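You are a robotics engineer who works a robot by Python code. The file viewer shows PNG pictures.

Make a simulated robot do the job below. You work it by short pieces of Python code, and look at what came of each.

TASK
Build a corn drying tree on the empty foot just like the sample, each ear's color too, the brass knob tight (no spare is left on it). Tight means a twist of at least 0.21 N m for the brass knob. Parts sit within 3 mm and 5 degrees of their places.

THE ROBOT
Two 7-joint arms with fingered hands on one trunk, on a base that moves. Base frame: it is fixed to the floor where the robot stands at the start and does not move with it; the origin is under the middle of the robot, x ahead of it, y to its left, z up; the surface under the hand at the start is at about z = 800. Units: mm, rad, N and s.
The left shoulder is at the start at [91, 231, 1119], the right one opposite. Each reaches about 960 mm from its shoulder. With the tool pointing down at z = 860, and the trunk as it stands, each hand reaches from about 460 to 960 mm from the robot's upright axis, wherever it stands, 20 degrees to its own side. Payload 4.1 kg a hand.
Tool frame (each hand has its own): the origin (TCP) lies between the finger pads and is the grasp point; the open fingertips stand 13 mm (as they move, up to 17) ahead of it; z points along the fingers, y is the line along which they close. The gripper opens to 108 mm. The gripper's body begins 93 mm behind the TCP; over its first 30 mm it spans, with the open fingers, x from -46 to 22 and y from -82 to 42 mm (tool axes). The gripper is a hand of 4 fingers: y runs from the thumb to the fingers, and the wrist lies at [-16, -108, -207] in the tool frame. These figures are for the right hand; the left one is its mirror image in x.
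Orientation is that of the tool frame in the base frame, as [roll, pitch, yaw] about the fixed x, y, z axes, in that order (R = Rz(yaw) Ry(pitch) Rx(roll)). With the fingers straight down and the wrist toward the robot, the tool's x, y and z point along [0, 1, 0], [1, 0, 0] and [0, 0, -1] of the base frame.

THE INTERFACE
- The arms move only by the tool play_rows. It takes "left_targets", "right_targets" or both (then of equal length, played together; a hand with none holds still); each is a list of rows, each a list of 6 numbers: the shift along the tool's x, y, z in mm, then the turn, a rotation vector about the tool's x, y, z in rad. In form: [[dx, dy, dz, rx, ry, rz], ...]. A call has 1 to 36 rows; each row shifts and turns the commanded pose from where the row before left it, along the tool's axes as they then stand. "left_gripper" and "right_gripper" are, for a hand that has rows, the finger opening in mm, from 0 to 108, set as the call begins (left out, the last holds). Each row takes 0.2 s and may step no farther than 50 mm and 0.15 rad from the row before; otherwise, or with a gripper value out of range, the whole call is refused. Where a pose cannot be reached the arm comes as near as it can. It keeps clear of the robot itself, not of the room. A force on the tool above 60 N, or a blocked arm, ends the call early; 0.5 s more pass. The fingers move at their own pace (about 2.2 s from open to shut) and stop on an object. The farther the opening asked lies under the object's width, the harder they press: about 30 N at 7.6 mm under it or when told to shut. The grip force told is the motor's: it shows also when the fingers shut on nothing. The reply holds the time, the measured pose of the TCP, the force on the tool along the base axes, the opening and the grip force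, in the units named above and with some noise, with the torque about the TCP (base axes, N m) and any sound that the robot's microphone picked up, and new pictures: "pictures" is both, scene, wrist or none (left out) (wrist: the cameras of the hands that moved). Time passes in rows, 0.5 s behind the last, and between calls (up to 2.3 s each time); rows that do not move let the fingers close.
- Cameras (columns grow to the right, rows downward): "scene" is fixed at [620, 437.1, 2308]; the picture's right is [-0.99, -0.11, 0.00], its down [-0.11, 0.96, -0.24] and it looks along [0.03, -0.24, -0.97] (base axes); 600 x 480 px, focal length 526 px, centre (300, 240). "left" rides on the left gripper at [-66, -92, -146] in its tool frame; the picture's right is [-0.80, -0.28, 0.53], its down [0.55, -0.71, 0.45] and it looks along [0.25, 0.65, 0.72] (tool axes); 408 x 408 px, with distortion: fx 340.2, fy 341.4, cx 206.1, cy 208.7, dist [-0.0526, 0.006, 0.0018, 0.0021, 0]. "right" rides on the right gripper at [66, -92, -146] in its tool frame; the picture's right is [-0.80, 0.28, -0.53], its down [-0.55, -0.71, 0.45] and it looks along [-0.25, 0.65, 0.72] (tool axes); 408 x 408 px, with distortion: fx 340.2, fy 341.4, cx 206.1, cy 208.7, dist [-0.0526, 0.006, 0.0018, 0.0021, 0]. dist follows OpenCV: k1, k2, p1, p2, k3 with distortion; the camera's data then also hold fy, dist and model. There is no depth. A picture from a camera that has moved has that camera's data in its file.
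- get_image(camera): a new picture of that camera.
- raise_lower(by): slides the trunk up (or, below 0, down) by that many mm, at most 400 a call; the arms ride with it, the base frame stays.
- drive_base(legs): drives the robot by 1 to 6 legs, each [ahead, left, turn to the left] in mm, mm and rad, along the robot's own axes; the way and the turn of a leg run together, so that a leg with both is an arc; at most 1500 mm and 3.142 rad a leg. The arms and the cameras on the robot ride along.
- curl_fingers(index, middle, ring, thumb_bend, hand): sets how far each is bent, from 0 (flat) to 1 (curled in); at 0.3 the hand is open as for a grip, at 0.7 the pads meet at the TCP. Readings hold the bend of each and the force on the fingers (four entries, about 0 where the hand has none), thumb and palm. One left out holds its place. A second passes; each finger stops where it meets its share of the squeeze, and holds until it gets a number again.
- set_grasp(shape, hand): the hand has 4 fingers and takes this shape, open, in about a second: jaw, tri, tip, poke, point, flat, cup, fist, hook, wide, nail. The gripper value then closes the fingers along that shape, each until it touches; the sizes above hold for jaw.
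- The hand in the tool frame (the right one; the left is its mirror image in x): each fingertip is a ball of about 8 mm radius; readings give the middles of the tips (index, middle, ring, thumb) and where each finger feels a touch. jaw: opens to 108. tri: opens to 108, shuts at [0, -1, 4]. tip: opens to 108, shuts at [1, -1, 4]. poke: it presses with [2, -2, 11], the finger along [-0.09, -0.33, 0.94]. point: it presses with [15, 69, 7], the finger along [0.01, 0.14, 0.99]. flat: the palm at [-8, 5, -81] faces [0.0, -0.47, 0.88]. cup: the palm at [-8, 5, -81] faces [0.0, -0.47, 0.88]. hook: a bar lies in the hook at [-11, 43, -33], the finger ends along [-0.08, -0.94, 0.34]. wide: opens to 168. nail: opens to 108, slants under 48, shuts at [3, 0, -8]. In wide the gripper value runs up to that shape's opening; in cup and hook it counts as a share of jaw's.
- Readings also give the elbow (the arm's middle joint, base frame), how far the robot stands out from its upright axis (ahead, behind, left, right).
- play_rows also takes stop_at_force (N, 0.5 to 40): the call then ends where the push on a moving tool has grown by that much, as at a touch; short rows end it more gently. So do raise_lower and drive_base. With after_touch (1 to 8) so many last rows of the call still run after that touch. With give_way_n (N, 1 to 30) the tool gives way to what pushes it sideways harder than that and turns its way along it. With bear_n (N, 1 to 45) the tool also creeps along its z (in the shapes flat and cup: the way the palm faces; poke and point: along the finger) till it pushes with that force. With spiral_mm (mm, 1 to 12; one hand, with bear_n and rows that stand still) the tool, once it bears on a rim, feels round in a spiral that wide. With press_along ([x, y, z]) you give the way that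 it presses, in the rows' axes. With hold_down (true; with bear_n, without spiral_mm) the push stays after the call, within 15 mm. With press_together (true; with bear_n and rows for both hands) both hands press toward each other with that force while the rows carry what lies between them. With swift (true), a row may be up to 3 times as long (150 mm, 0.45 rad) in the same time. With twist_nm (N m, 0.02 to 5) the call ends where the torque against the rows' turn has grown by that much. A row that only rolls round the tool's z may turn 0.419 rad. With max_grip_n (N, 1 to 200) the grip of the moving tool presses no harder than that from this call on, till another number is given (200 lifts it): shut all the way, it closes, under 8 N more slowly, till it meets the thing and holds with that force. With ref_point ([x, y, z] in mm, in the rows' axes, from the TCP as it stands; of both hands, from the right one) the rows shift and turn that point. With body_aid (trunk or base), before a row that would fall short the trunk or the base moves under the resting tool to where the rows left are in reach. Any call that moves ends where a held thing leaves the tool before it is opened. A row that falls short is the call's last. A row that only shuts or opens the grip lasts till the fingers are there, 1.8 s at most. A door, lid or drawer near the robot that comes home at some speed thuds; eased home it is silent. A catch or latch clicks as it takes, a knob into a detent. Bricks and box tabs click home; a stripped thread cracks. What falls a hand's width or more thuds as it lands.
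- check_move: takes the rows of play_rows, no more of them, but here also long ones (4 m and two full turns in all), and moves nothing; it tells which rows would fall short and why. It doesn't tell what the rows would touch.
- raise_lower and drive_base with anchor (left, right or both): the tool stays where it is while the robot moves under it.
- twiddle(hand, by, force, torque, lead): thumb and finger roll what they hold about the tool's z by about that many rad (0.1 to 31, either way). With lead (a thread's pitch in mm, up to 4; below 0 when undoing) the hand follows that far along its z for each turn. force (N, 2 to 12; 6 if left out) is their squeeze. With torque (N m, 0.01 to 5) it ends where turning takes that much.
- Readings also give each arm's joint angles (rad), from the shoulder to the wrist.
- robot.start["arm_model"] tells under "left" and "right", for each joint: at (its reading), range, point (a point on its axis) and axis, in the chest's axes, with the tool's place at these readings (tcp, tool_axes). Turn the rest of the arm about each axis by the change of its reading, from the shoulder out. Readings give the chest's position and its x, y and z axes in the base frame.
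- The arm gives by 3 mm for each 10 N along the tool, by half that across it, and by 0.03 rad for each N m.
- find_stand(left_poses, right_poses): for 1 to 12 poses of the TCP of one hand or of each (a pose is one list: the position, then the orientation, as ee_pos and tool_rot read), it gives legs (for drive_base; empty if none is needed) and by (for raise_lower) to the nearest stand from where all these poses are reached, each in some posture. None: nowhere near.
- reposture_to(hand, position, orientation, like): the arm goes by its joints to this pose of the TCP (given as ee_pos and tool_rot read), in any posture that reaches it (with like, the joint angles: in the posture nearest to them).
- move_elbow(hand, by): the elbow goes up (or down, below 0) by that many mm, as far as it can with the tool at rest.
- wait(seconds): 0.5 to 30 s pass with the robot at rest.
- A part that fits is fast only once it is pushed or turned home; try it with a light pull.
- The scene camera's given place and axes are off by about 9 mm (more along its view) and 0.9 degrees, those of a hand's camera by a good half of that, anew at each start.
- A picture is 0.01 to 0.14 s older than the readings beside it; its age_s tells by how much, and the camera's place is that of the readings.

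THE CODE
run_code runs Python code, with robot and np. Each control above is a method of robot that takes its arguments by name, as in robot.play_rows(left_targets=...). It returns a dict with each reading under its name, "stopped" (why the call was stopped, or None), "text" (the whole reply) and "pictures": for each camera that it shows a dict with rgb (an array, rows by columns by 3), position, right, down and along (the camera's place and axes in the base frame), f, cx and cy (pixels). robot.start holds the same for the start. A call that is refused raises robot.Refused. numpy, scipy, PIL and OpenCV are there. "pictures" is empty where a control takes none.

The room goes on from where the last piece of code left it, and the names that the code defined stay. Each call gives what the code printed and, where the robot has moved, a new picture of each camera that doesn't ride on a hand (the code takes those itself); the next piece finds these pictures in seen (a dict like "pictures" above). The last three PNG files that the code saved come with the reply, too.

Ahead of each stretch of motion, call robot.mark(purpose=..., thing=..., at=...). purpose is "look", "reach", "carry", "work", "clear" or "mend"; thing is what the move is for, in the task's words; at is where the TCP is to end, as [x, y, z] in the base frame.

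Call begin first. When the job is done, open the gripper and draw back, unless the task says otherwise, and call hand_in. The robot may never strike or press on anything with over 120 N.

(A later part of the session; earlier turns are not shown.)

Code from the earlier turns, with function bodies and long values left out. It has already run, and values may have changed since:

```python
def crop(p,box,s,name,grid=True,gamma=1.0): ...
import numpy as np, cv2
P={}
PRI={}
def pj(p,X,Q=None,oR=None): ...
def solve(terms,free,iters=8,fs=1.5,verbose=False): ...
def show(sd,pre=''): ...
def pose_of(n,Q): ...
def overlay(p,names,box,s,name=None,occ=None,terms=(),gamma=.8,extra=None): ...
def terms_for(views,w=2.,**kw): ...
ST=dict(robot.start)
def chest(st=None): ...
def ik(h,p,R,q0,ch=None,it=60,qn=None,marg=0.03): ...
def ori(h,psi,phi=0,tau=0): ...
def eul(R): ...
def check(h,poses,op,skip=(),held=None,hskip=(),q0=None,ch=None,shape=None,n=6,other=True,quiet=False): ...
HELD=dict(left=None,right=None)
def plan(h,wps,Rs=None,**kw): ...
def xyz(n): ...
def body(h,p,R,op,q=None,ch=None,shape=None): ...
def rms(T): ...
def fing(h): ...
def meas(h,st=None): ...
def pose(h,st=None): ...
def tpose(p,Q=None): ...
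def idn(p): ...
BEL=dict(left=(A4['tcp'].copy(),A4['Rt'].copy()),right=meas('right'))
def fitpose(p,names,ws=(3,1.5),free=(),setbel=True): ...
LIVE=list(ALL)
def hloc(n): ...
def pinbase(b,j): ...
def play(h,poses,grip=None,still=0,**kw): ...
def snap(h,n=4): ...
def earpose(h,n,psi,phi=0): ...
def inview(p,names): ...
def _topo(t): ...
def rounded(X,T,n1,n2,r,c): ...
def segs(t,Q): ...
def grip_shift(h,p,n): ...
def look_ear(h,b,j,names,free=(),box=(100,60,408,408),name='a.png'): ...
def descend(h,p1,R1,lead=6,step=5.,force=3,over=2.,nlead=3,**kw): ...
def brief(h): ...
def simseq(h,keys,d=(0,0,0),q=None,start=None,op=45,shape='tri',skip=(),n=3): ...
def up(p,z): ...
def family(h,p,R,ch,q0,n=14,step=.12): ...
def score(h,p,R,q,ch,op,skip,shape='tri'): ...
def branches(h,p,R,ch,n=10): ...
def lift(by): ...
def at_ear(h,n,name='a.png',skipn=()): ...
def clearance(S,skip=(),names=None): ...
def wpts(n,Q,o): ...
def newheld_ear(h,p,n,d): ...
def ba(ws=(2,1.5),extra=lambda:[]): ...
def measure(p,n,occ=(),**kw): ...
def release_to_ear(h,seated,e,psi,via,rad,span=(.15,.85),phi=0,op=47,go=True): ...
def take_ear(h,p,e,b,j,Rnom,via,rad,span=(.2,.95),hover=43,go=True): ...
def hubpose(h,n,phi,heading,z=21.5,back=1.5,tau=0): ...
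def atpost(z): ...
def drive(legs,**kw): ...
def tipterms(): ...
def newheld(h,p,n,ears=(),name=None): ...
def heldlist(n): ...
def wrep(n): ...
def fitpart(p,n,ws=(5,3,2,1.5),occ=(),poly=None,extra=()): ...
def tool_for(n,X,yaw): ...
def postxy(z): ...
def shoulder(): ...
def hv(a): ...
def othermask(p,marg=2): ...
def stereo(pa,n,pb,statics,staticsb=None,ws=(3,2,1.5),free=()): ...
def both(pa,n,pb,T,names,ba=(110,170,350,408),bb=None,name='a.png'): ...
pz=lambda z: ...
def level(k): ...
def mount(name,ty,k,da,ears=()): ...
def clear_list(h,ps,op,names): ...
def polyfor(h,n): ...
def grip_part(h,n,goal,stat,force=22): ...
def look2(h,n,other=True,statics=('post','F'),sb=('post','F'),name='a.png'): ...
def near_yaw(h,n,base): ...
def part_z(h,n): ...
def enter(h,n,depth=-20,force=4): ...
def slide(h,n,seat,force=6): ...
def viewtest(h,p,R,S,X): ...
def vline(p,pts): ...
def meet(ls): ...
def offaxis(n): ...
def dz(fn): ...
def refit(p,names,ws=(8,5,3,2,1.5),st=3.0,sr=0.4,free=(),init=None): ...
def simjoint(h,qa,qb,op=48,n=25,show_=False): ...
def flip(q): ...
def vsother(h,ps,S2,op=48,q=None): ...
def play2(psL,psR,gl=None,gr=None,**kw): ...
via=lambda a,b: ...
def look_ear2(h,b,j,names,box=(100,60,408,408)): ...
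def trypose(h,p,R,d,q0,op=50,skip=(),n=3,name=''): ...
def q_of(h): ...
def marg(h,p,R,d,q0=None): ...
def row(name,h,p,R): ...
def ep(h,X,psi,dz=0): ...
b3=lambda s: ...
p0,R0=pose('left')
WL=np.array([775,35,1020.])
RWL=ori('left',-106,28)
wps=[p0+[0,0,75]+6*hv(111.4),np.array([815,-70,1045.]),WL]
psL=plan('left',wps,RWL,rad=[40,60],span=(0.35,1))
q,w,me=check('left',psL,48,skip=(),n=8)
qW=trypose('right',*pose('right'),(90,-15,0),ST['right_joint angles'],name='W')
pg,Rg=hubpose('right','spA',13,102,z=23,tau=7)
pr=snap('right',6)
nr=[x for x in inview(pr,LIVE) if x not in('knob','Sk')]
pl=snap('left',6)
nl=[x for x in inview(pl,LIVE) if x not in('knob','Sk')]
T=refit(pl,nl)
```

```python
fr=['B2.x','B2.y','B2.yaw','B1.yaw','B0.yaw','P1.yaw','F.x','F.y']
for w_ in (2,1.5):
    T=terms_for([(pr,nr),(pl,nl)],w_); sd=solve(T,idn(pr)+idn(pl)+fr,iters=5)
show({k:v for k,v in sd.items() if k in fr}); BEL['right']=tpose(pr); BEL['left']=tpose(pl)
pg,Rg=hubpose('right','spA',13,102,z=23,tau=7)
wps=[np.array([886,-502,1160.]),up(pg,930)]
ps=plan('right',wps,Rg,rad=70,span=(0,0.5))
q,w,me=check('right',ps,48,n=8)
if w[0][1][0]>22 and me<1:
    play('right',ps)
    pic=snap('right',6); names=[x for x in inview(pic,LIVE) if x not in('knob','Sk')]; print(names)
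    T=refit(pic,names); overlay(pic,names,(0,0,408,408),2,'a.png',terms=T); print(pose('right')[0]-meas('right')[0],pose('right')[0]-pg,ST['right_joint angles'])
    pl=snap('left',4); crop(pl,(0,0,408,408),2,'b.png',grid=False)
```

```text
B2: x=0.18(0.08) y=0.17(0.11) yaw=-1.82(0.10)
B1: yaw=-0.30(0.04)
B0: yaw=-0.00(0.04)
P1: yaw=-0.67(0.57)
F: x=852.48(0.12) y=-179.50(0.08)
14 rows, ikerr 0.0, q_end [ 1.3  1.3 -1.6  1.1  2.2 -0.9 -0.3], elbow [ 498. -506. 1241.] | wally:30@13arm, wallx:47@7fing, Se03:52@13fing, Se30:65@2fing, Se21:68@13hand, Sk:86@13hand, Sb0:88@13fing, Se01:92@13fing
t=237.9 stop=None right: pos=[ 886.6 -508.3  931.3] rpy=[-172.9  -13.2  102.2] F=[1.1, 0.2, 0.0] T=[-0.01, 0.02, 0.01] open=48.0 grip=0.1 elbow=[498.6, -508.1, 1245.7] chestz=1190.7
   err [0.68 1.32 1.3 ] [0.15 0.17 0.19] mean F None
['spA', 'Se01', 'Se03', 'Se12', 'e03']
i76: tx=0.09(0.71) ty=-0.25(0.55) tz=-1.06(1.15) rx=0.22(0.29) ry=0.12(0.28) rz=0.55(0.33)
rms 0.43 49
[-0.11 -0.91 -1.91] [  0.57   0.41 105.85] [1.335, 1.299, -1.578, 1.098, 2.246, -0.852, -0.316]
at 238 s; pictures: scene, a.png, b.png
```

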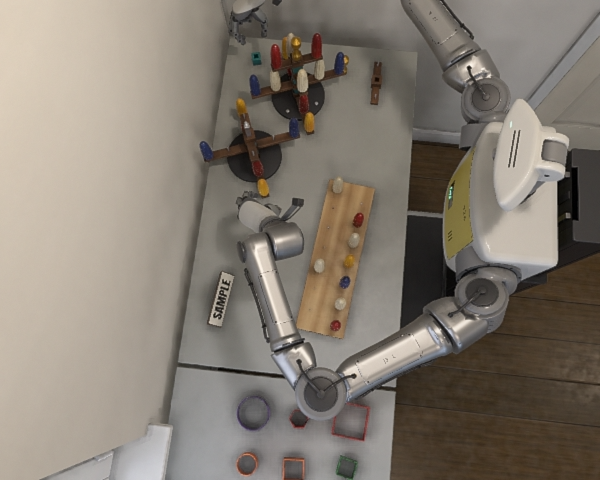

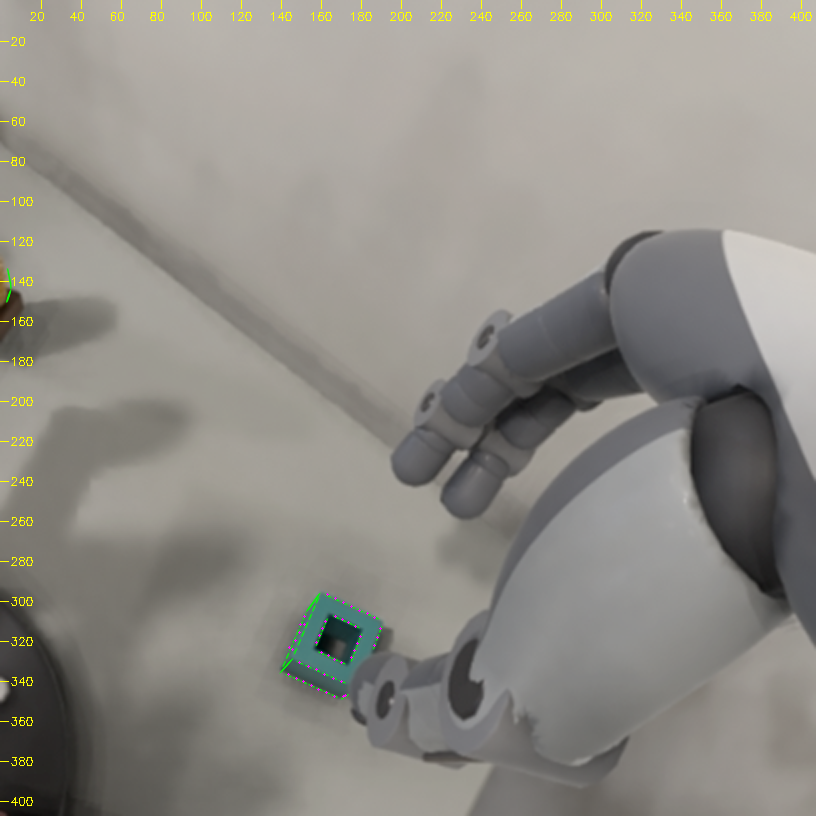

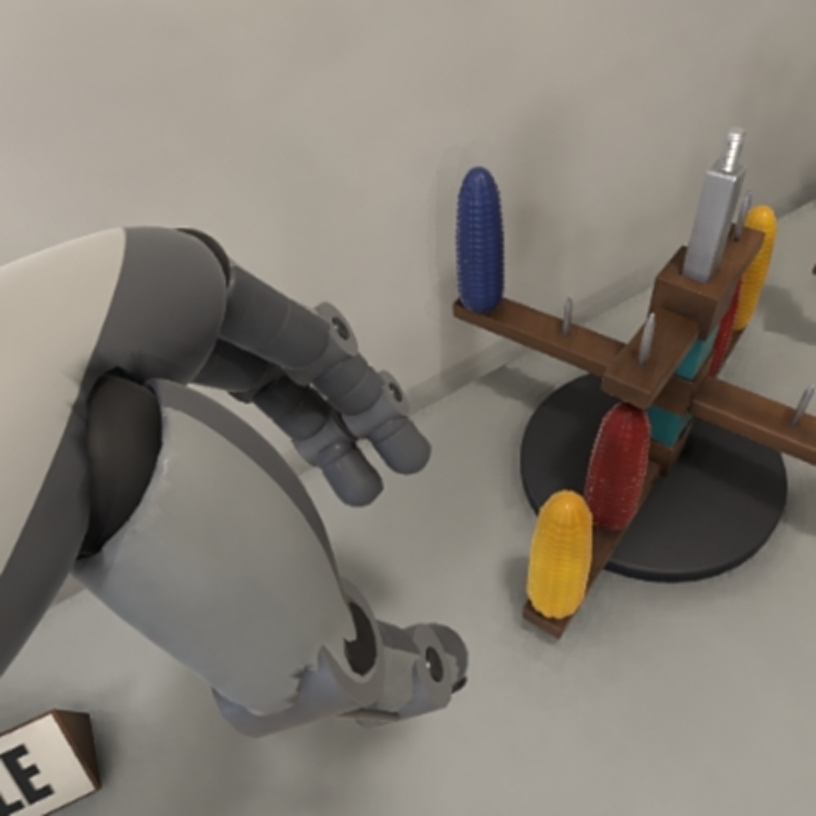

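```python
T,sd=fitpose(pic,['spA'],(2,1.5),free=['spA.yaw']); print(wrep('spA'))
pg,Rg=hubpose('right','spA',13,P['spA.yaw']+90,z=23,tau=7)
ps=plan('right',[pg],Rg,v=25,acc=7)
q,w,me=check('right',ps,48,skip=('spA',),n=6)
if min(v[0] for k,v in w if k!='table')>20:
    play('right',ps)
    pic=snap('right',6); T=refit(pic,['spA'],ws=(5,3,2,1.5),st=1.5,sr=0.2); print(pose('right')[0]-pg,pose('right')[0]-meas('right')[0])
    overlay(pic,['spA'],(60,170,300,408),3,'a.png',terms=T)
```

```text
[ 885.61 -508.16  800.54] yaw 12.53 tilt [0. 0.]
8 rows, ikerr 0.0, q_end [ 1.2  1.2 -1.5  0.9  2.3 -0.8 -0.5], elbow [ 521. -491. 1179.] | table:5@7fing, Se21:28@7hand, wally:30@7arm, Se03:40@7fing, Sb0:40@7fing, Sb2:45@7hand
t=239.8 stop=None right: pos=[ 886.6 -509.7  825.1] rpy=[-173.   -13.2  102.2] F=[-0.4, 0.3, 0.1] T=[-0.01, -0.01, 0.01] open=48.0 grip=0.1 elbow=[519.0, -488.8, 1176.4] chestz=1193.8
   err [ 0.67 -0.08  1.56] [ 0.17  0.06 -0.36] mean F None
i78: tx=-0.03(0.21) ty=-0.30(0.07) tz=0.32(0.49) rx=0.03(0.16) ry=0.14(0.17) rz=0.01(0.18)
rms 0.17 53
[ 0.49 -0.43  1.01] [-0.17 -0.35 -0.54]
at 240 s; pictures: scene, a.png
```

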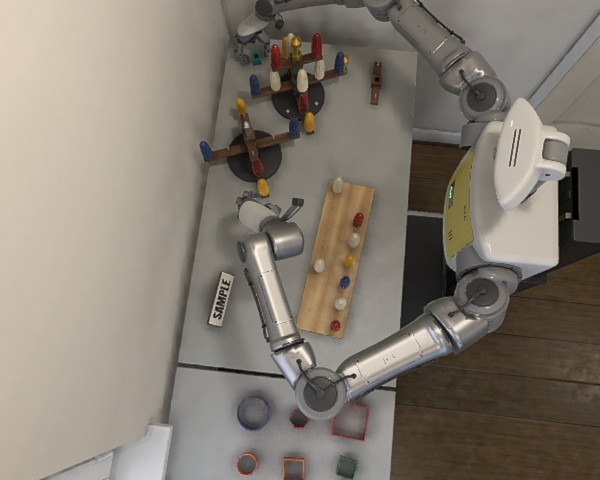

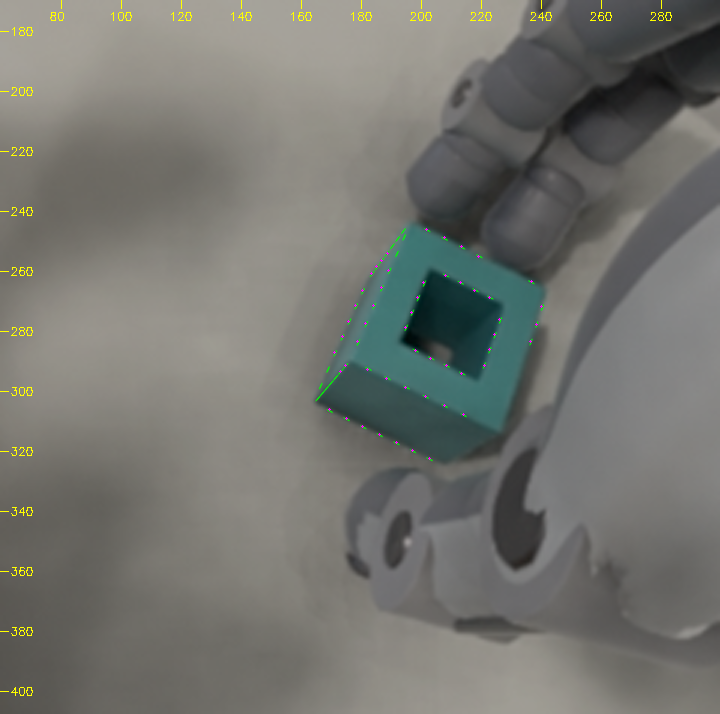

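```python
pic,hr,f=grip_part('right','spA',pg+[0,0,0.3],[],force=20)
overlay(pic,[hr],(60,170,300,408),3,'a.png',terms=[f]); print(hloc(hr))
```

```text
t=241.9 stop=None right: pos=[ 886.1 -510.   825.7] rpy=[-173.   -13.2  102.2] F=[0.4, -0.1, 0.3] T=[0.0, -0.03, 0.02] open=19.7 grip=20.2 elbow=[520.7, -489.3, 1182.0] chestz=1193.8
   err [ 0.17 -0.38  1.86] [ 0.04 -0.17 -0.21] mean F [-0.08, -0.12, 0.63]
   tips [[10.0, 15.1, 4.9], [-8.8, 17.2, 4.1], [-26.5, -6.7, -66.9], [-0.6, -22.7, 3.1]] ff [10.5, 8.0, 0.0, 0.0, 18.3, 0.0] {'right_touch': [[9.9, 9.7, 4.7], [-9.2, 12.5, 3.8], None, [-1.2, -17.5, 1.4]]}
was [ 885.61 -508.16  800.54] yaw 12.53 tilt [0. 0.] 
now [ 883.66 -507.61  800.55] yaw 8.49 tilt [ 1.57 -0.21] rms 0.78 19
(array([-2.78,  1.1 , 23.79]), array([[-0.07,  0.97,  0.22],
       [ 0.99,  0.09, -0.1 ],
       [-0.11,  0.21, -0.97]]))
at 242 s; pictures: scene, a.png
```

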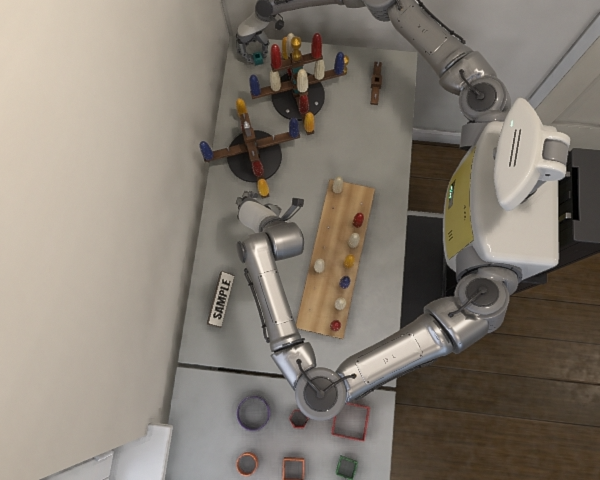

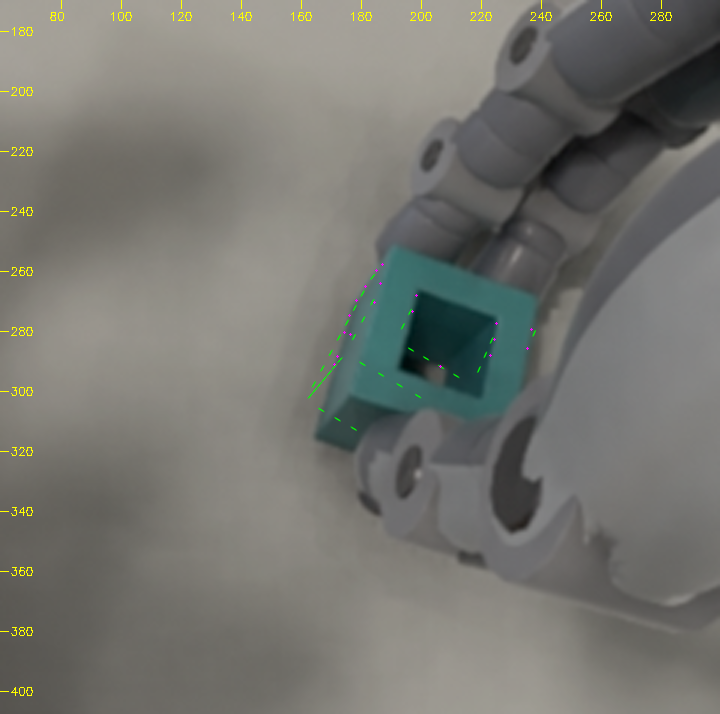

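```python
from scipy.optimize import least_squares
keys=[k for k in P if k.startswith('hr.')]; print({k:(round(P[k],2),PRI[k]) for k in keys}); print({k:round(v,2) for k,v in P.items() if k.startswith(('sp.','bar.','hole'))})
def manfit(p,n,loc,uv,keys):
    x0=np.array([P[k] for k in keys])
    def res(x):
        Q=dict(P); Q.update(zip(keys,x)); t,R=pose_of(n,Q)
        return np.r_[(pj(p,np.array(loc)@R.T+t,Q)-np.array(uv)).ravel(),[(Q[k]-PRI[k][0])/max(PRI[k][1],0.3)*0.3 for k in keys]]
    s=least_squares(res,x0); P.update(zip(keys,s.x)); print(s.fun[:2*len(uv)].round(1))
a=14;b=7.5
loc=[(a,a,30),(a,-a,30),(-a,a,30),(b,b,30),(b,-b,30),(-b,b,30),(-b,-b,30),(-a,a,0)]
uv=[(189,252),(238.5,269),(176,301),(198,267),(225,276),(192.5,292.5),(220,302),(165,316)]
kk=['hr.x','hr.y','hr.z','hr.rx','hr.ry','hr.rz']
kk=[k for k in keys if k!='hr.dr']
manfit(pic,'hr',loc,uv,kk); print(wrep('hr'))
for k in kk:
    if k!='hr.z': PRI[k]=(P[k],PRI[k][1])
PRI['hr.z']=(PRI['hr.z'][0],0.7)
f,sd=fitpart(pic,'hr',ws=(2,1.5,1.5),poly=polyfor('right','hr')); print(wrep('hr'),rms([f]),len(f.q)); show(sd); HELD['right']=heldlist('hr')
overlay(pic,[hr],(140,220,270,340),7,'a.png',terms=[f]); print(hloc(hr))
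```

```text
{'hr.x': (np.float64(-1.32), (0.0, 2)), 'hr.y': (np.float64(0.78), (0.0, 2)), 'hr.z': (np.float64(0.0), (0, 0.4)), 'hr.ax': (np.float64(0.49), (0.0, 3)), 'hr.ay': (np.float64(1.5), (0.0, 3)), 'hr.az': (np.float64(-4.04), (0.0, 3)), 'hr.dr': (np.float64(0.21), (0.0, 0.4))}
{'bar.hw': np.float64(16.07), 'bar.hh': np.float64(28.09), 'bar.ho': np.float64(7.25), 'bar.aw': np.float64(11.87), 'bar.at': np.float64(11.81), 'bar.Ll': np.float64(145.51), 'bar.Ls': np.float64(73.72), 'bar.p1': np.float64(67.96), 'bar.p2': np.float64(129.87), 'bar.pr': np.float64(2.0), 'bar.ph': np.float64(30.0), 'sp.hw': np.float64(13.92), 'sp.h': np.float64(30.07), 'bar.ps': np.float64(57.95)}
[ 0.9 -0.7  0.4 -0.7 -0.3  0.5  0.6 -0.8  0.4 -0.6 -0.9  0.6 -0.2  0.5 -0.6  0.9]
[ 881.59 -510.6   798.89] yaw 19.57 tilt [1.4  2.45]
[ 880.91 -509.85  800.92] yaw 19.27 tilt [1.17 1.28] 0.21860611319972678 49
hr: x=-4.51(0.21) y=-0.32(0.08) z=0.37(0.44) ax=-0.91(0.23) ay=1.48(0.43) az=6.76(0.30)
(array([-4.25, -2.13, 23.47]), array([[ 0.11,  0.96,  0.24],
       [ 0.99, -0.09, -0.1 ],
       [-0.07,  0.25, -0.96]]))
at 242 s; pictures: a.png
```

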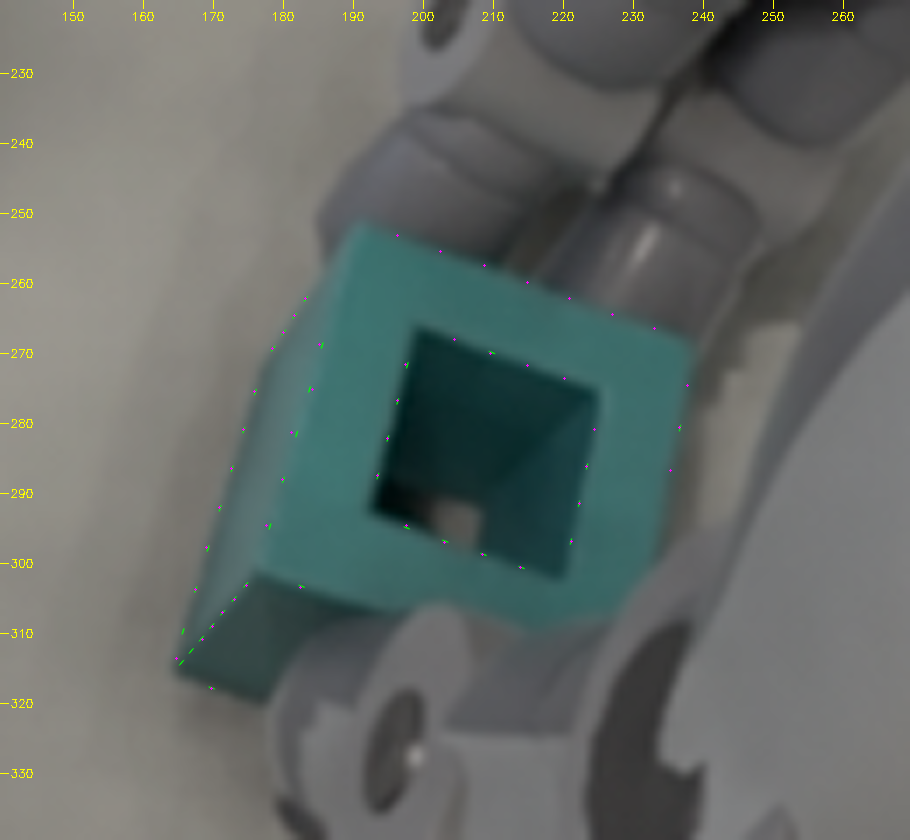

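```python
p0,R0=pose('right')
p1,R1=tool_for(hr,postxy(shoulder()+26),21.4)
wps=[up(p0,1075)+[8,0,0],np.array([880,-300,1100.]),up(p1,p1[2]+28),p1]
ps=plan('right',wps,R1,rad=[90,60,25],span=(0.4,0.9))
q,w,me=check('right',ps[2:],28,held=heldlist(hr),n=8)
good=all(v[0]>(6 if 'post' in k else 22) for k,v in w if 'table' not in k) and me<1
p2,R2=tool_for(hr,postxy(level(2)+28),21.4); trypose('right',p2,R2,(0,0,0),q,op=46,n=5)
if good:
    robot.mark(purpose='carry',thing='spacer',at=p2.round().tolist())
    play('right',ps); fing('right')
    pa,pb=look2('right',hr,statics=('post','F','B2','B1'),sb=('post','F','B2','B1','B0','e00','e02','e12')); print(wrep(hr),'off',xyz(hr)-postxy(shoulder()))
```

```text
16 rows, ikerr 0.1, q_end [ 1.8  1.3 -1.8  1.9  1.6 -0.7  0.8], elbow [ 513. -466. 1350.] | held/post:11@15, post:26@15fing, wally:29@2arm, Se21:38@0hand, wallx:46@4fing, Se30:48@8fing, Se03:48@0fing, held/table:51@0
 (0, 0, 0) err 0.1 marg 0.59 [ 1.7  1.2 -1.8  1.9  1.4 -0.6  1. ] [ 530. -465. 1316.] [('post', 12, 'f'), ('B2', 15, 'f'), ('P1', 39, 'f'), ('B1', 60, 'f'), ('e12', 61, 'f')]
t=246.7 stop=None right: pos=[ 854.8 -177.7 1065.7] rpy=[-174.2  -13.8  104.7] F=[0.8, 0.7, -0.1] T=[0.02, 0.0, -0.04] open=20.6 grip=20.1 elbow=[513.0, -461.3, 1351.4] chestz=1193.0
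   err [-2.39  2.15 -1.64] [-0.42  0.01  0.02] mean F None
   tips [[8.7, 15.0, 3.7], [-8.8, 17.2, 4.1], [-27.9, -5.1, -71.6], [-0.6, -22.7, 3.1]] ff [10.3, 7.7, 0.0, 0.1, 17.9, 0.0] {'right_touch': [[9.2, 10.3, 3.9], [-8.9, 12.2, 3.6], None, [-0.4, -16.7, 2.6]]}
rms 0.48 [('r', 'hr', 49), ('r', 'post', 15), ('r', 'F', 17), ('r', 'B2', 78), ('r', 'B1', 7), ('l', 'hr', 42), ('l', 'post', 47), ('l', 'F', 40), ('l', 'B2', 76), ('l', 'B1', 75), ('l', 'B0', 25), ('l', 'e00', 87), ('l', 'e02', 99), ('l', 'e12', 119)]
part from shoulder (post axes) [-2.17  1.59 23.04] yaw -0.53 tilt [0.76 0.04] | in hand [np.float64(-4.49), np.float64(-0.63), np.float64(0.31), np.float64(-0.24), np.float64(2.35), np.float64(6.08), np.float64(0.21)]
[ 849.88 -178.81 1040.91] yaw 20.87 tilt [0.76 0.04] off [-2.6   0.69 23.04]
at 247 s; pictures: scene, a.png
```

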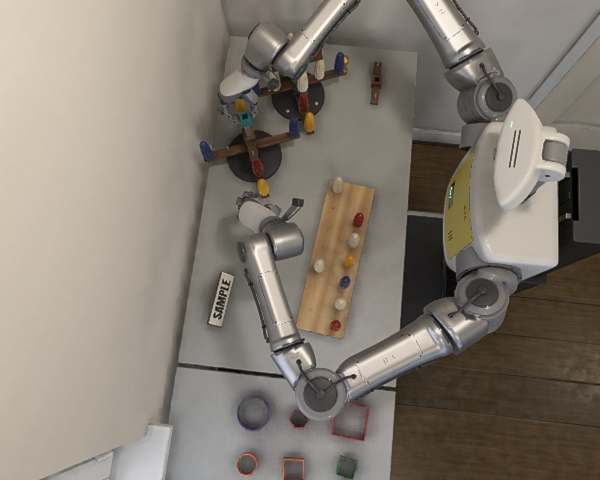

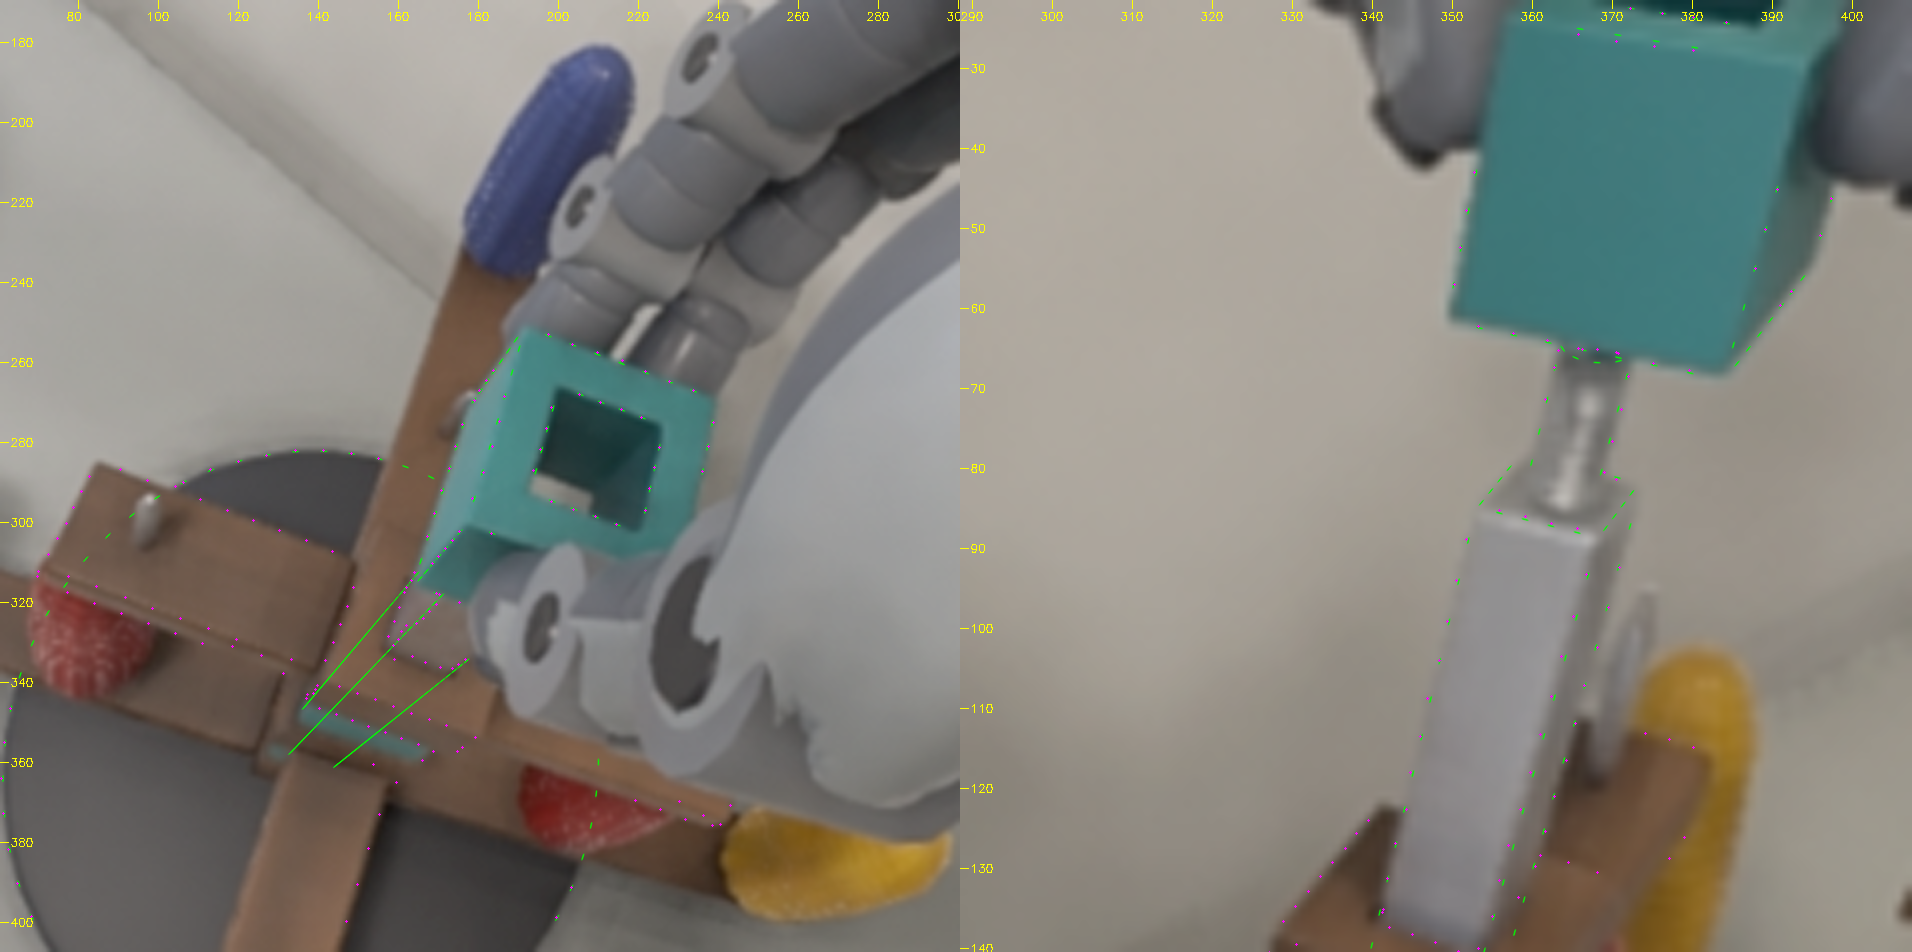

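```python
ok=enter('right',hr,depth=3,force=4)
pa,pb=look2('right',hr,statics=('post','F','B2','B1'),sb=('post','F','B2','B1','B0','e00','e02','e12')); print(wrep(hr),'off',xyz(hr)-postxy(shoulder()))
if ok and offaxis(hr)<1.6:
    ok=enter('right',hr,force=4)
    if ok: print(slide('right',hr,level(2)+28-0.8))
    pa,pb=look2('right',hr,statics=('post','F','B2','B1'),sb=('post','F','B2','B1','B0','e00','e02','e12')); print(wrep(hr),'off',xyz(hr)-postxy(level(2)+28))
```

```text
t=248.2 stop=None right: pos=[ 858.1 -178.4 1046.2] rpy=[-175.2  -13.6  105.5] F=[-0.2, -0.1, 0.1] T=[-0.01, 0.02, -0.01] open=20.6 grip=20.1 elbow=[516.7, -465.1, 1343.9] chestz=1193.0
   err [1.12 1.07 1.71] [ 0.11  0.05 -0.15] mean F None
   bottom from shoulder 3.0
rms 0.49 [('r', 'hr', 49), ('r', 'post', 18), ('r', 'F', 15), ('r', 'B2', 86), ('r', 'B1', 6), ('l', 'hr', 47), ('l', 'post', 36), ('l', 'F', 40), ('l', 'B2', 80), ('l', 'B1', 75), ('l', 'B0', 25), ('l', 'e00', 87), ('l', 'e02', 99), ('l', 'e12', 119)]
part from shoulder (post axes) [ 0.69 -1.03  3.27] yaw -0.09 tilt [-0.12  0.03] | in hand [np.float64(-4.52), np.float64(-0.62), np.float64(0.38), np.float64(-0.29), np.float64(2.42), np.float64(5.94), np.float64(0.21)]
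[ 853.5  -180.2  1021.13] yaw 21.31 tilt [-0.12  0.03] off [ 1.02 -0.7   3.27]
t=250.1 stop=None right: pos=[ 857.1 -178.6 1022.2] rpy=[-175.2  -13.6  105.5] F=[-0.4, 1.7, 0.2] T=[0.02, 0.0, -0.03] open=20.3 grip=20.3 elbow=[519.4, -466.9, 1330.9] chestz=1193.0
   err [0.09 0.86 0.77] [ 0.04  0.1  -0.29] mean F None
   bottom from shoulder -20.0
t=252.8 stop=stopped in row 6 (right hand): the force on the tool changed right: pos=[ 857.  -177.6  986.9] rpy=[-175.2  -13.6  105.5] F=[1.2, -0.8, 2.7] T=[0.05, 0.0, 0.0] open=20.3 grip=20.3 elbow=[529.4, -465.1, 1312.2] chestz=1192.9
   err [0.05 1.6  6.83] [ 0.02  0.16 -0.27] mean F None
   above seat 1.1
True
rms 0.51 [('r', 'hr', 35), ('r', 'post', 7), ('r', 'F', 14), ('r', 'B2', 46), ('r', 'B1', 11), ('l', 'hr', 25), ('l', 'post', 20), ('l', 'F', 40), ('l', 'B2', 59), ('l', 'B1', 76), ('l', 'B0', 26), ('l', 'e00', 86), ('l', 'e02', 99), ('l', 'e12', 119)]
part from shoulder (post axes) [ -0.18   0.73 -55.7 ] yaw 0.62 tilt [-0.13 -0.22] | in hand [np.float64(-4.68), np.float64(-0.56), np.float64(0.53), np.float64(0.07), np.float64(2.4), np.float64(6.69), np.float64(0.21)]
[ 852.05 -178.89  962.16] yaw 22.02 tilt [-0.13 -0.22] off [-0.43  0.61 -0.14]
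at 253 s; pictures: scene, a.png
```

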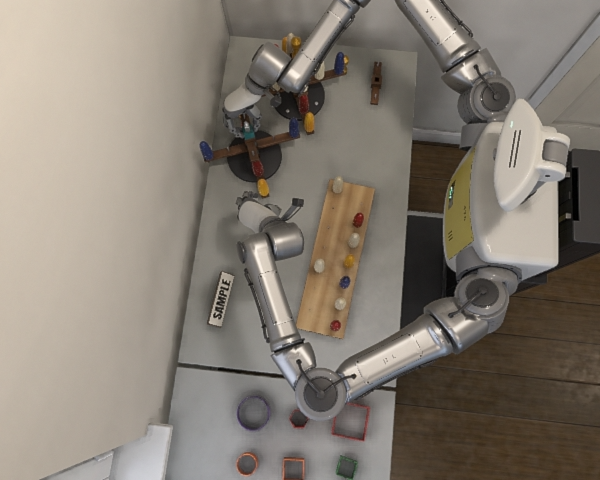

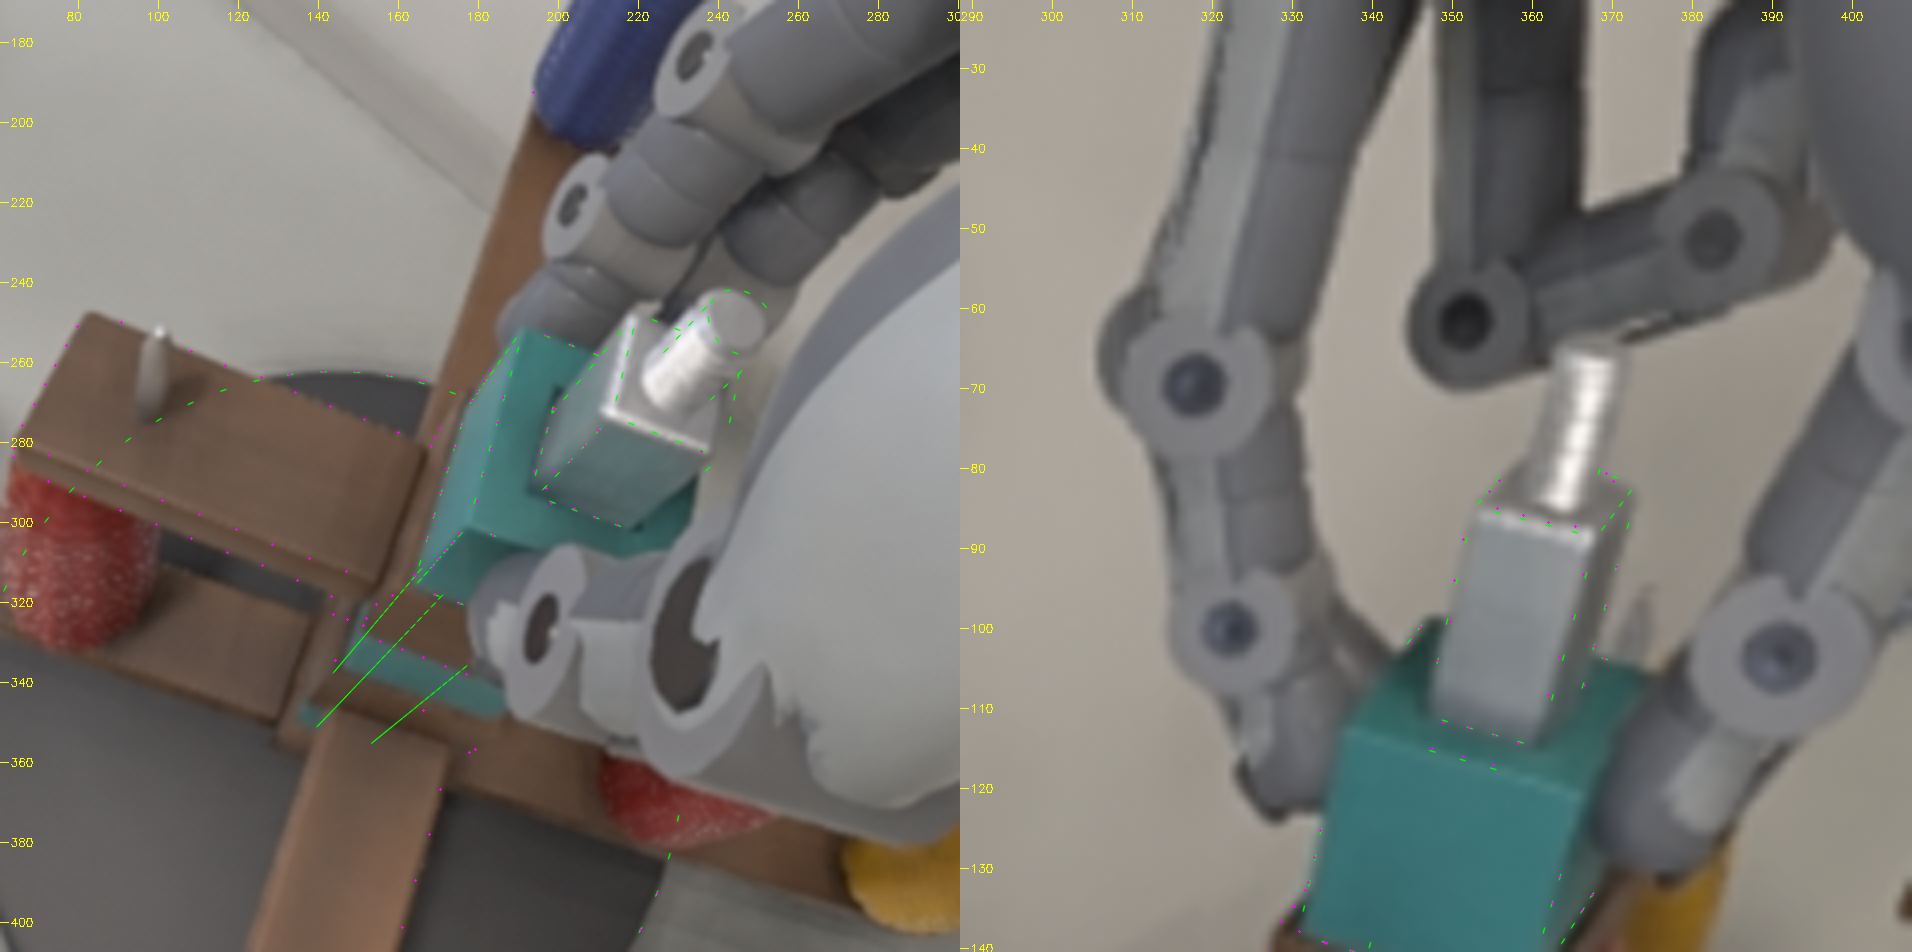

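```python
mount('P2','sp',2,0); HELD['right']=None
print(ST['chest position'],ST['trunk travel left (down, up)'])
DS=[(-120,15,0),(-100,15,0),(-100,15,60),(-100,15,120),(-60,15,150),(0,0,180),(0,0,225)]
print(' '*14,DS)
for e in ('f0','f4','n2','n1','n6'): row('R '+e,'right',*earpose('right',e,83))
for e in ('f4','n5','n6'): row('L '+e,'left',*earpose('left',e,-97))
row('R sh1','right',*hubpose('right','sh1',0,89.4))
row('R knob','right',xyz('knob')+[0,0,68],ori('right',60))
for psi in (21,45): row('R W0 %d'%psi,'right',*ep('right',pinbase('B1',0),psi,40))
row('R W1 30','right',*ep('right',pinbase('B1',1),30,40))
row('R W3 95','right',*ep('right',pinbase('B2',1),95,60)); row('L W2 -75','left',*ep('left',pinbase('B2',0),-75,60))
for psi in (21,45): row('R Rfar %d'%psi,'right',*ep('right',b3(1),psi,50))
row('L Rnear -135','left',*ep('left',b3(-1),-135,50)); row('R Rnear 30','right',*ep('right',b3(-1),30,50))
for psi in (21,111): row('R post %d'%psi,'right',postxy(1100),ori('right',psi))
row('L wait','left',*pose('left'))
```

```text
[183.6, 34.6, 1192.9] [-700.0, 240.0]
               [(-120, 15, 0), (-100, 15, 0), (-100, 15, 60), (-100, 15, 120), (-60, 15, 150), (0, 0, 180), (0, 0, 225)]
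R f0            0.11/4    0.06/4    0.16/4    0.29/4    0.27/4    0.26/4    0.39/4
R f4            0.50/6    0.46/6    0.49/6    0.53/6    0.47/6    0.38/6    0.44/6
R n2            0.16/4    0.12/4    0.22/4    0.32/6    0.25/6    0.24/6    0.30/6
R n1            0.05/4   -4.59/4    0.12/4    0.24/4    0.24/4    0.20/6    0.27/6
R n6            0.33/2    0.32/2    0.27/2    0.22/2    0.18/2    0.09/2    0.06/2
L f4            0.48/4    0.42/4    0.39/5    0.27/5    0.16/5    0.03/5   -2.33/3
L n5            0.21/4    0.15/4    0.21/4    0.11/5    0.03/5   -2.02/5   -5.86/5
L n6            0.26/4    0.20/4    0.25/4    0.11/5    0.03/5    0.05/5    0.06/5
R sh1           0.46/4    0.45/4    0.57/4    0.70/4    0.55/7    0.40/7    0.39/7
R knob          0.46/4    0.41/4    0.52/4    0.64/4    0.64/4    0.59/4    0.56/7
R W0 21         0.49/6    0.45/6    0.51/6    0.58/6    0.54/6    0.47/6    0.52/6
R W0 45         0.68/6    0.66/6    0.71/6    0.78/6    0.74/6    0.66/6    0.71/6
R W1 30         0.42/6    0.40/6    0.45/6    0.50/6    0.48/6    0.39/7    0.39/7
R W3 95         1.01/3    0.94/4    0.92/4    0.93/3    0.80/4    0.60/4    0.66/4
L W2 -75        0.21/4    0.43/2    0.41/2    0.37/2    0.44/2    0.52/2    0.48/2
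R Rfar 21       0.36/6    0.32/6    0.37/6    0.43/6    0.40/6    0.35/6    0.39/6
R Rfar 45       0.56/6    0.53/6    0.59/6    0.64/6    0.61/6    0.55/6    0.58/6
L Rnear -135   -94.62/7   -64.34/7   -48.98/7   -41.74/7    0.15/7    0.47/7    0.49/7
R Rnear 30      0.32/6    0.30/6    0.36/6    0.41/6    0.39/6    0.33/6    0.36/6
R post 21       0.31/6    0.28/6    0.34/6    0.39/6    0.37/6    0.32/6    0.36/6
R post 111      0.99/4    0.90/4    0.87/4    0.87/4    0.72/4    0.52/4    0.57/4
L wait          0.58/7    0.67/7    0.68/7    0.67/7    0.91/3    0.60/5    0.49/5
at 253 s; pictures: none, as the robot has not moved
```

```python
DS=[(0,0,140),(0,0,180),(0,0,215)]
for e in ('n5','n6','f4'):
    for psi in (-60,-80,-115,-135,-155):
        pg,Rg=earpose('left',e,psi); S,nf=body('left',pg,Rg,47); c=clearance(S,(e,)); k=min(c,key=lambda k:c[k].min())
        print(e,psi,'   '.join(marg('left',pg,Rg,d) for d in DS),k,round(c[k].min()))
def PL(p,R): return [float(x) for x in p]+[float(x) for x in eul(R)]
Rp=[PL(*earpose('right',e,83)) for e in ('f0','f4','n2','n1')]+[PL(*hubpose('right','sh1',0,89.4)),PL(xyz('knob')+[0,0,68],ori('right',60)),PL(*ep('right',pinbase('B1',0),30,0)),PL(*ep('right',b3(1),40,50))]
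Lp=[PL(*earpose('left',e,-97)) for e in ('n5','n6')]+[PL(*ep('left',pinbase('B2',0),-75,40))]
print(robot.find_stand(right_poses=Rp)['text'][:400]); print(robot.find_stand(left_poses=Lp)['text'][:400])
```

```text
n5 -60  0.19/4    0.24/5    0.20/5 n6 6
n5 -80  0.03/5   -1.20/3   -4.82/3 n6 14
n5 -115  0.04/5    0.04/5    0.06/5 n6 24
n5 -135  0.04/5    0.05/5    0.04/5 n4 20
n5 -155  0.32/7    0.29/5    0.19/5 n4 5
n6 -60  0.14/5    0.10/5    0.06/5 n5 31
n6 -80 -57.67/5   -12.84/5   -15.16/5 n5 44
n6 -115  0.03/5    0.05/5    0.04/5 n5 31
n6 -135  0.11/5    0.04/5    0.05/5 n5 20
n6 -155  0.08/5    0.20/7    0.30/7 n5 5
f4 -60  0.40/6    0.36/5    0.31/5 n3 27
f4 -80  0.29/5    0.24/5    0.20/5 n3 25
f4 -115  0.06/5    0.03/5    0.03/5 n4 24
f4 -135  0.19/5    0.11/5    0.04/5 n4 29
f4 -155  0.34/7    0.40/7    0.40/5 n4 39
legs: []
by: 100.0
legs: [[0.0, -75.0, 0.0]]
by: 0.0
at 253 s; pictures: scene
```

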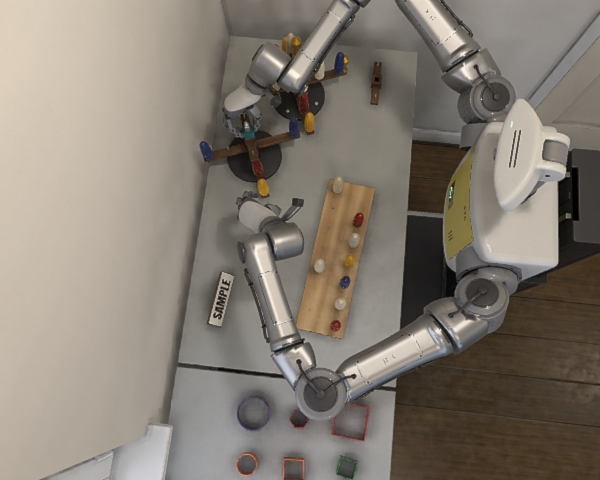

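```python
d=(-100,15,80); c,Rc=chest(); ch=(c+np.array(d,float),Rc)
def SLat(dz):
    p,R=pose('left'); p=p+[0,0,dz]; q=ik('left',p,R,np.array(ST['left_joint angles']),ch,it=200)[0]; return body('left',p,R,47,q,ch)[0],p,R
for dz in (0,80):
    SL,pl_,Rl_=SLat(dz); print('left dz',dz,viewtest('left',pl_,Rl_,np.array([[0,0,0,1.]]),postxy(1035)),viewtest('left',pl_,Rl_,np.array([[0,0,0,1.]]),postxy(1110)))
    for nm,(p,R) in (('f0',earpose('right','f0',83)),('n2',earpose('right','n2',83)),('n2up',(earpose('right','n2',83)[0]+[0,0,130],ori('right',83))),('W0',ep('right',pinbase('B1',0),30,0)),('W0up',ep('right',pinbase('B1',0),30,130)),('W1',ep('right',pinbase('B1',1),30,0)),('W1up',ep('right',pinbase('B1',1),30,100))):
        q=ik('right',p,R,np.array([1.6,1,-1.6,1.3,1.4,-1.1,2.0]),ch,it=200)[0]; S,_=body('right',p,R,47,q,ch)
        print('   ',nm,round((np.linalg.norm(S[:,None,:3]-SL[None,:,:3],axis=2)-S[:,None,3]-SL[None,:,3]).min()),q.round(1))
for j in (0,1):
    for psi in (5,21,35,50):
        for phi in (0,-5):
            R=ori('right',psi,phi); p=pinbase('B1',j)+[0,0,62]-R@np.array([2.5,0,4])
            trypose('right',p,R,d,[1.6,1,-1.6,1.3,1.4,-1.1,2.3],op=42,n=4,name='W%d %d %d'%(j,psi,phi))
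```

```text
left dz 0 (array([368.,  64.]), 331, 1347) (array([394., -41.]), 307, 1364)
    f0 169 [ 1.3  0.9 -2.   2.3  0.3 -1.4  2.2]
    n2 175 [ 1.4  0.4 -2.   2.3  0.6 -1.6  2.5]
    n2up 122 [ 2.3  0.3 -2.3  2.4  0.8 -1.   3. ]
    W0 43 [ 1.5  0.4 -1.8  1.   1.3 -1.3  2. ]
    W0up 107 [ 1.7  0.5 -1.8  1.1  1.3 -1.5  1.9]
    W1 96 [ 1.5  0.8 -1.9  1.7  1.1 -1.4  2.4]
    W1up 122 [ 1.7  0.9 -1.8  1.8  1.2 -1.5  2.3]
left dz 80 (array([348., 141.]), 373, 1355) (array([367.,  70.]), 333, 1408)
    f0 203 [ 1.3  0.9 -2.   2.3  0.3 -1.4  2.2]
    n2 210 [ 1.4  0.4 -2.   2.3  0.6 -1.6  2.5]
    n2up 155 [ 2.3  0.3 -2.3  2.4  0.8 -1.   3. ]
    W0 11 [ 1.5  0.4 -1.8  1.   1.3 -1.3  2. ]
    W0up 65 [ 1.7  0.5 -1.8  1.1  1.3 -1.5  1.9]
    W1 70 [ 1.5  0.8 -1.9  1.7  1.1 -1.4  2.4]
    W1up 104 [ 1.7  0.9 -1.8  1.8  1.2 -1.5  2.3]
W0 5 0 (-100, 15, 80) err 12.7 marg 0.29 [ 1.5  0.1 -1.9  0.3  1.6 -1.5  2. ] [ 541. -106. 1222.] [('wallx', 8, 'h'), ('P2', 8, 'f'), ('post', 11, 'h'), ('B2', 17, 'f')]
W0 5 -5 (-100, 15, 80) err 31.8 marg 0.24 [ 1.5  0.1 -1.9  0.3  1.6 -1.6  1.9] [ 539.  -98. 1219.] [('wallx', -6, 'h'), ('P2', 11, 'f'), ('post', 18, 'h'), ('B2', 20, 'f')]
W0 21 0 (-100, 15, 80) err 0.0 marg 0.62 [ 1.5  0.4 -1.9  0.8  1.3 -1.4  2.1] [ 554. -187. 1261.] [('post', 14, 'h'), ('P2', 14, 'f'), ('B2', 22, 'f'), ('B1', 34, 'f')]
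W0 21 -5 (-100, 15, 80) err 0.0 marg 0.42 [ 1.5  0.2 -1.9  0.5  1.4 -1.4  1.8] [ 547. -129. 1229.] [('P2', 18, 'f'), ('post', 23, 'h'), ('B2', 26, 'f'), ('wallx', 27, 'h')]
W0 35 0 (-100, 15, 80) err 0.0 marg 0.71 [ 1.5  0.5 -1.9  1.   1.2 -1.3  2. ] [ 552. -231. 1278.] [('post', 15, 'h'), ('P2', 17, 'f'), ('B2', 25, 'f'), ('e12', 34, 'f')]
W0 35 -5 (-100, 15, 80) err 0.0 marg 0.69 [ 1.5  0.4 -1.9  0.9  1.3 -1.3  1.9] [ 554. -203. 1268.] [('P2', 21, 'f'), ('post', 23, 'h'), ('B2', 29, 'f'), ('e12', 34, 'f')]
W0 50 0 (-100, 15, 80) err 0.0 marg 0.70 [ 1.5  0.6 -1.9  1.2  1.1 -1.1  1.9] [ 546. -268. 1288.] [('post', 15, 'h'), ('P2', 20, 'f'), ('B2', 24, 'f'), ('e12', 26, 'f')]
W0 50 -5 (-100, 15, 80) err 0.0 marg 0.69 [ 1.5  0.5 -1.9  1.1  1.2 -1.2  1.8] [ 551. -245. 1284.] [('post', 23, 'h'), ('P2', 24, 'f'), ('B2', 25, 'f'), ('e12', 26, 'f')]
W1 5 0 (-100, 15, 80) err 0.0 marg 0.36 [ 1.5  0.7 -1.8  1.5  1.4 -1.6  2.6] [ 535. -305. 1314.] [('e13', 14, 'f'), ('B1', 34, 'f'), ('P2', 38, 'f'), ('post', 41, 'h')]
W1 5 -5 (-100, 15, 80) err 0.0 marg 0.39 [ 1.6  0.7 -1.8  1.4  1.4 -1.6  2.5] [ 540. -291. 1311.] [('e13', 18, 'f'), ('post', 32, 'h'), ('P2', 33, 'h'), ('B1', 34, 'f')]
W1 21 0 (-100, 15, 80) err 0.0 marg 0.51 [ 1.6  0.8 -1.9  1.7  1.2 -1.5  2.5] [ 525. -330. 1322.] [('e13', 17, 'f'), ('B1', 34, 'f'), ('B2', 39, 'f'), ('post', 42, 'h')]
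W1 21 -5 (-100, 15, 80) err 0.0 marg 0.50 [ 1.6  0.7 -1.9  1.6  1.3 -1.5  2.4] [ 531. -315. 1320.] [('e13', 21, 'f'), ('post', 33, 'h'), ('B1', 34, 'f'), ('B2', 39, 'f')]
W1 35 0 (-100, 15, 80) err 0.0 marg 0.64 [ 1.5  0.8 -1.9  1.7  1.1 -1.4  2.4] [ 514. -353. 1327.] [('e13', 22, 'f'), ('B2', 32, 'f'), ('B1', 34, 'f'), ('P2', 35, 'f')]
W1 35 -5 (-100, 15, 80) err 0.0 marg 0.60 [ 1.6  0.8 -1.9  1.7  1.1 -1.4  2.3] [ 522. -337. 1326.] [('e13', 26, 'f'), ('P2', 30, 'f'), ('post', 31, 'h'), ('B2', 32, 'f')]
W1 50 0 (-100, 15, 80) err 0.0 marg 0.65 [ 1.5  0.9 -1.9  1.8  0.9 -1.2  2.2] [ 500. -379. 1327.] [('B2', 23, 'f'), ('P2', 23, 'f'), ('e13', 28, 'f'), ('post', 29, 'f')]
W1 50 -5 (-100, 15, 80) err 0.0 marg 0.64 [ 1.5  0.9 -1.9  1.8  1.  -1.3  2.1] [ 509. -362. 1329.] [('P2', 19, 'f'), ('B2', 22, 'f'), ('post', 23, 'f'), ('e13', 28, 'f')]
at 253 s; pictures: none, as the robot has not moved
```

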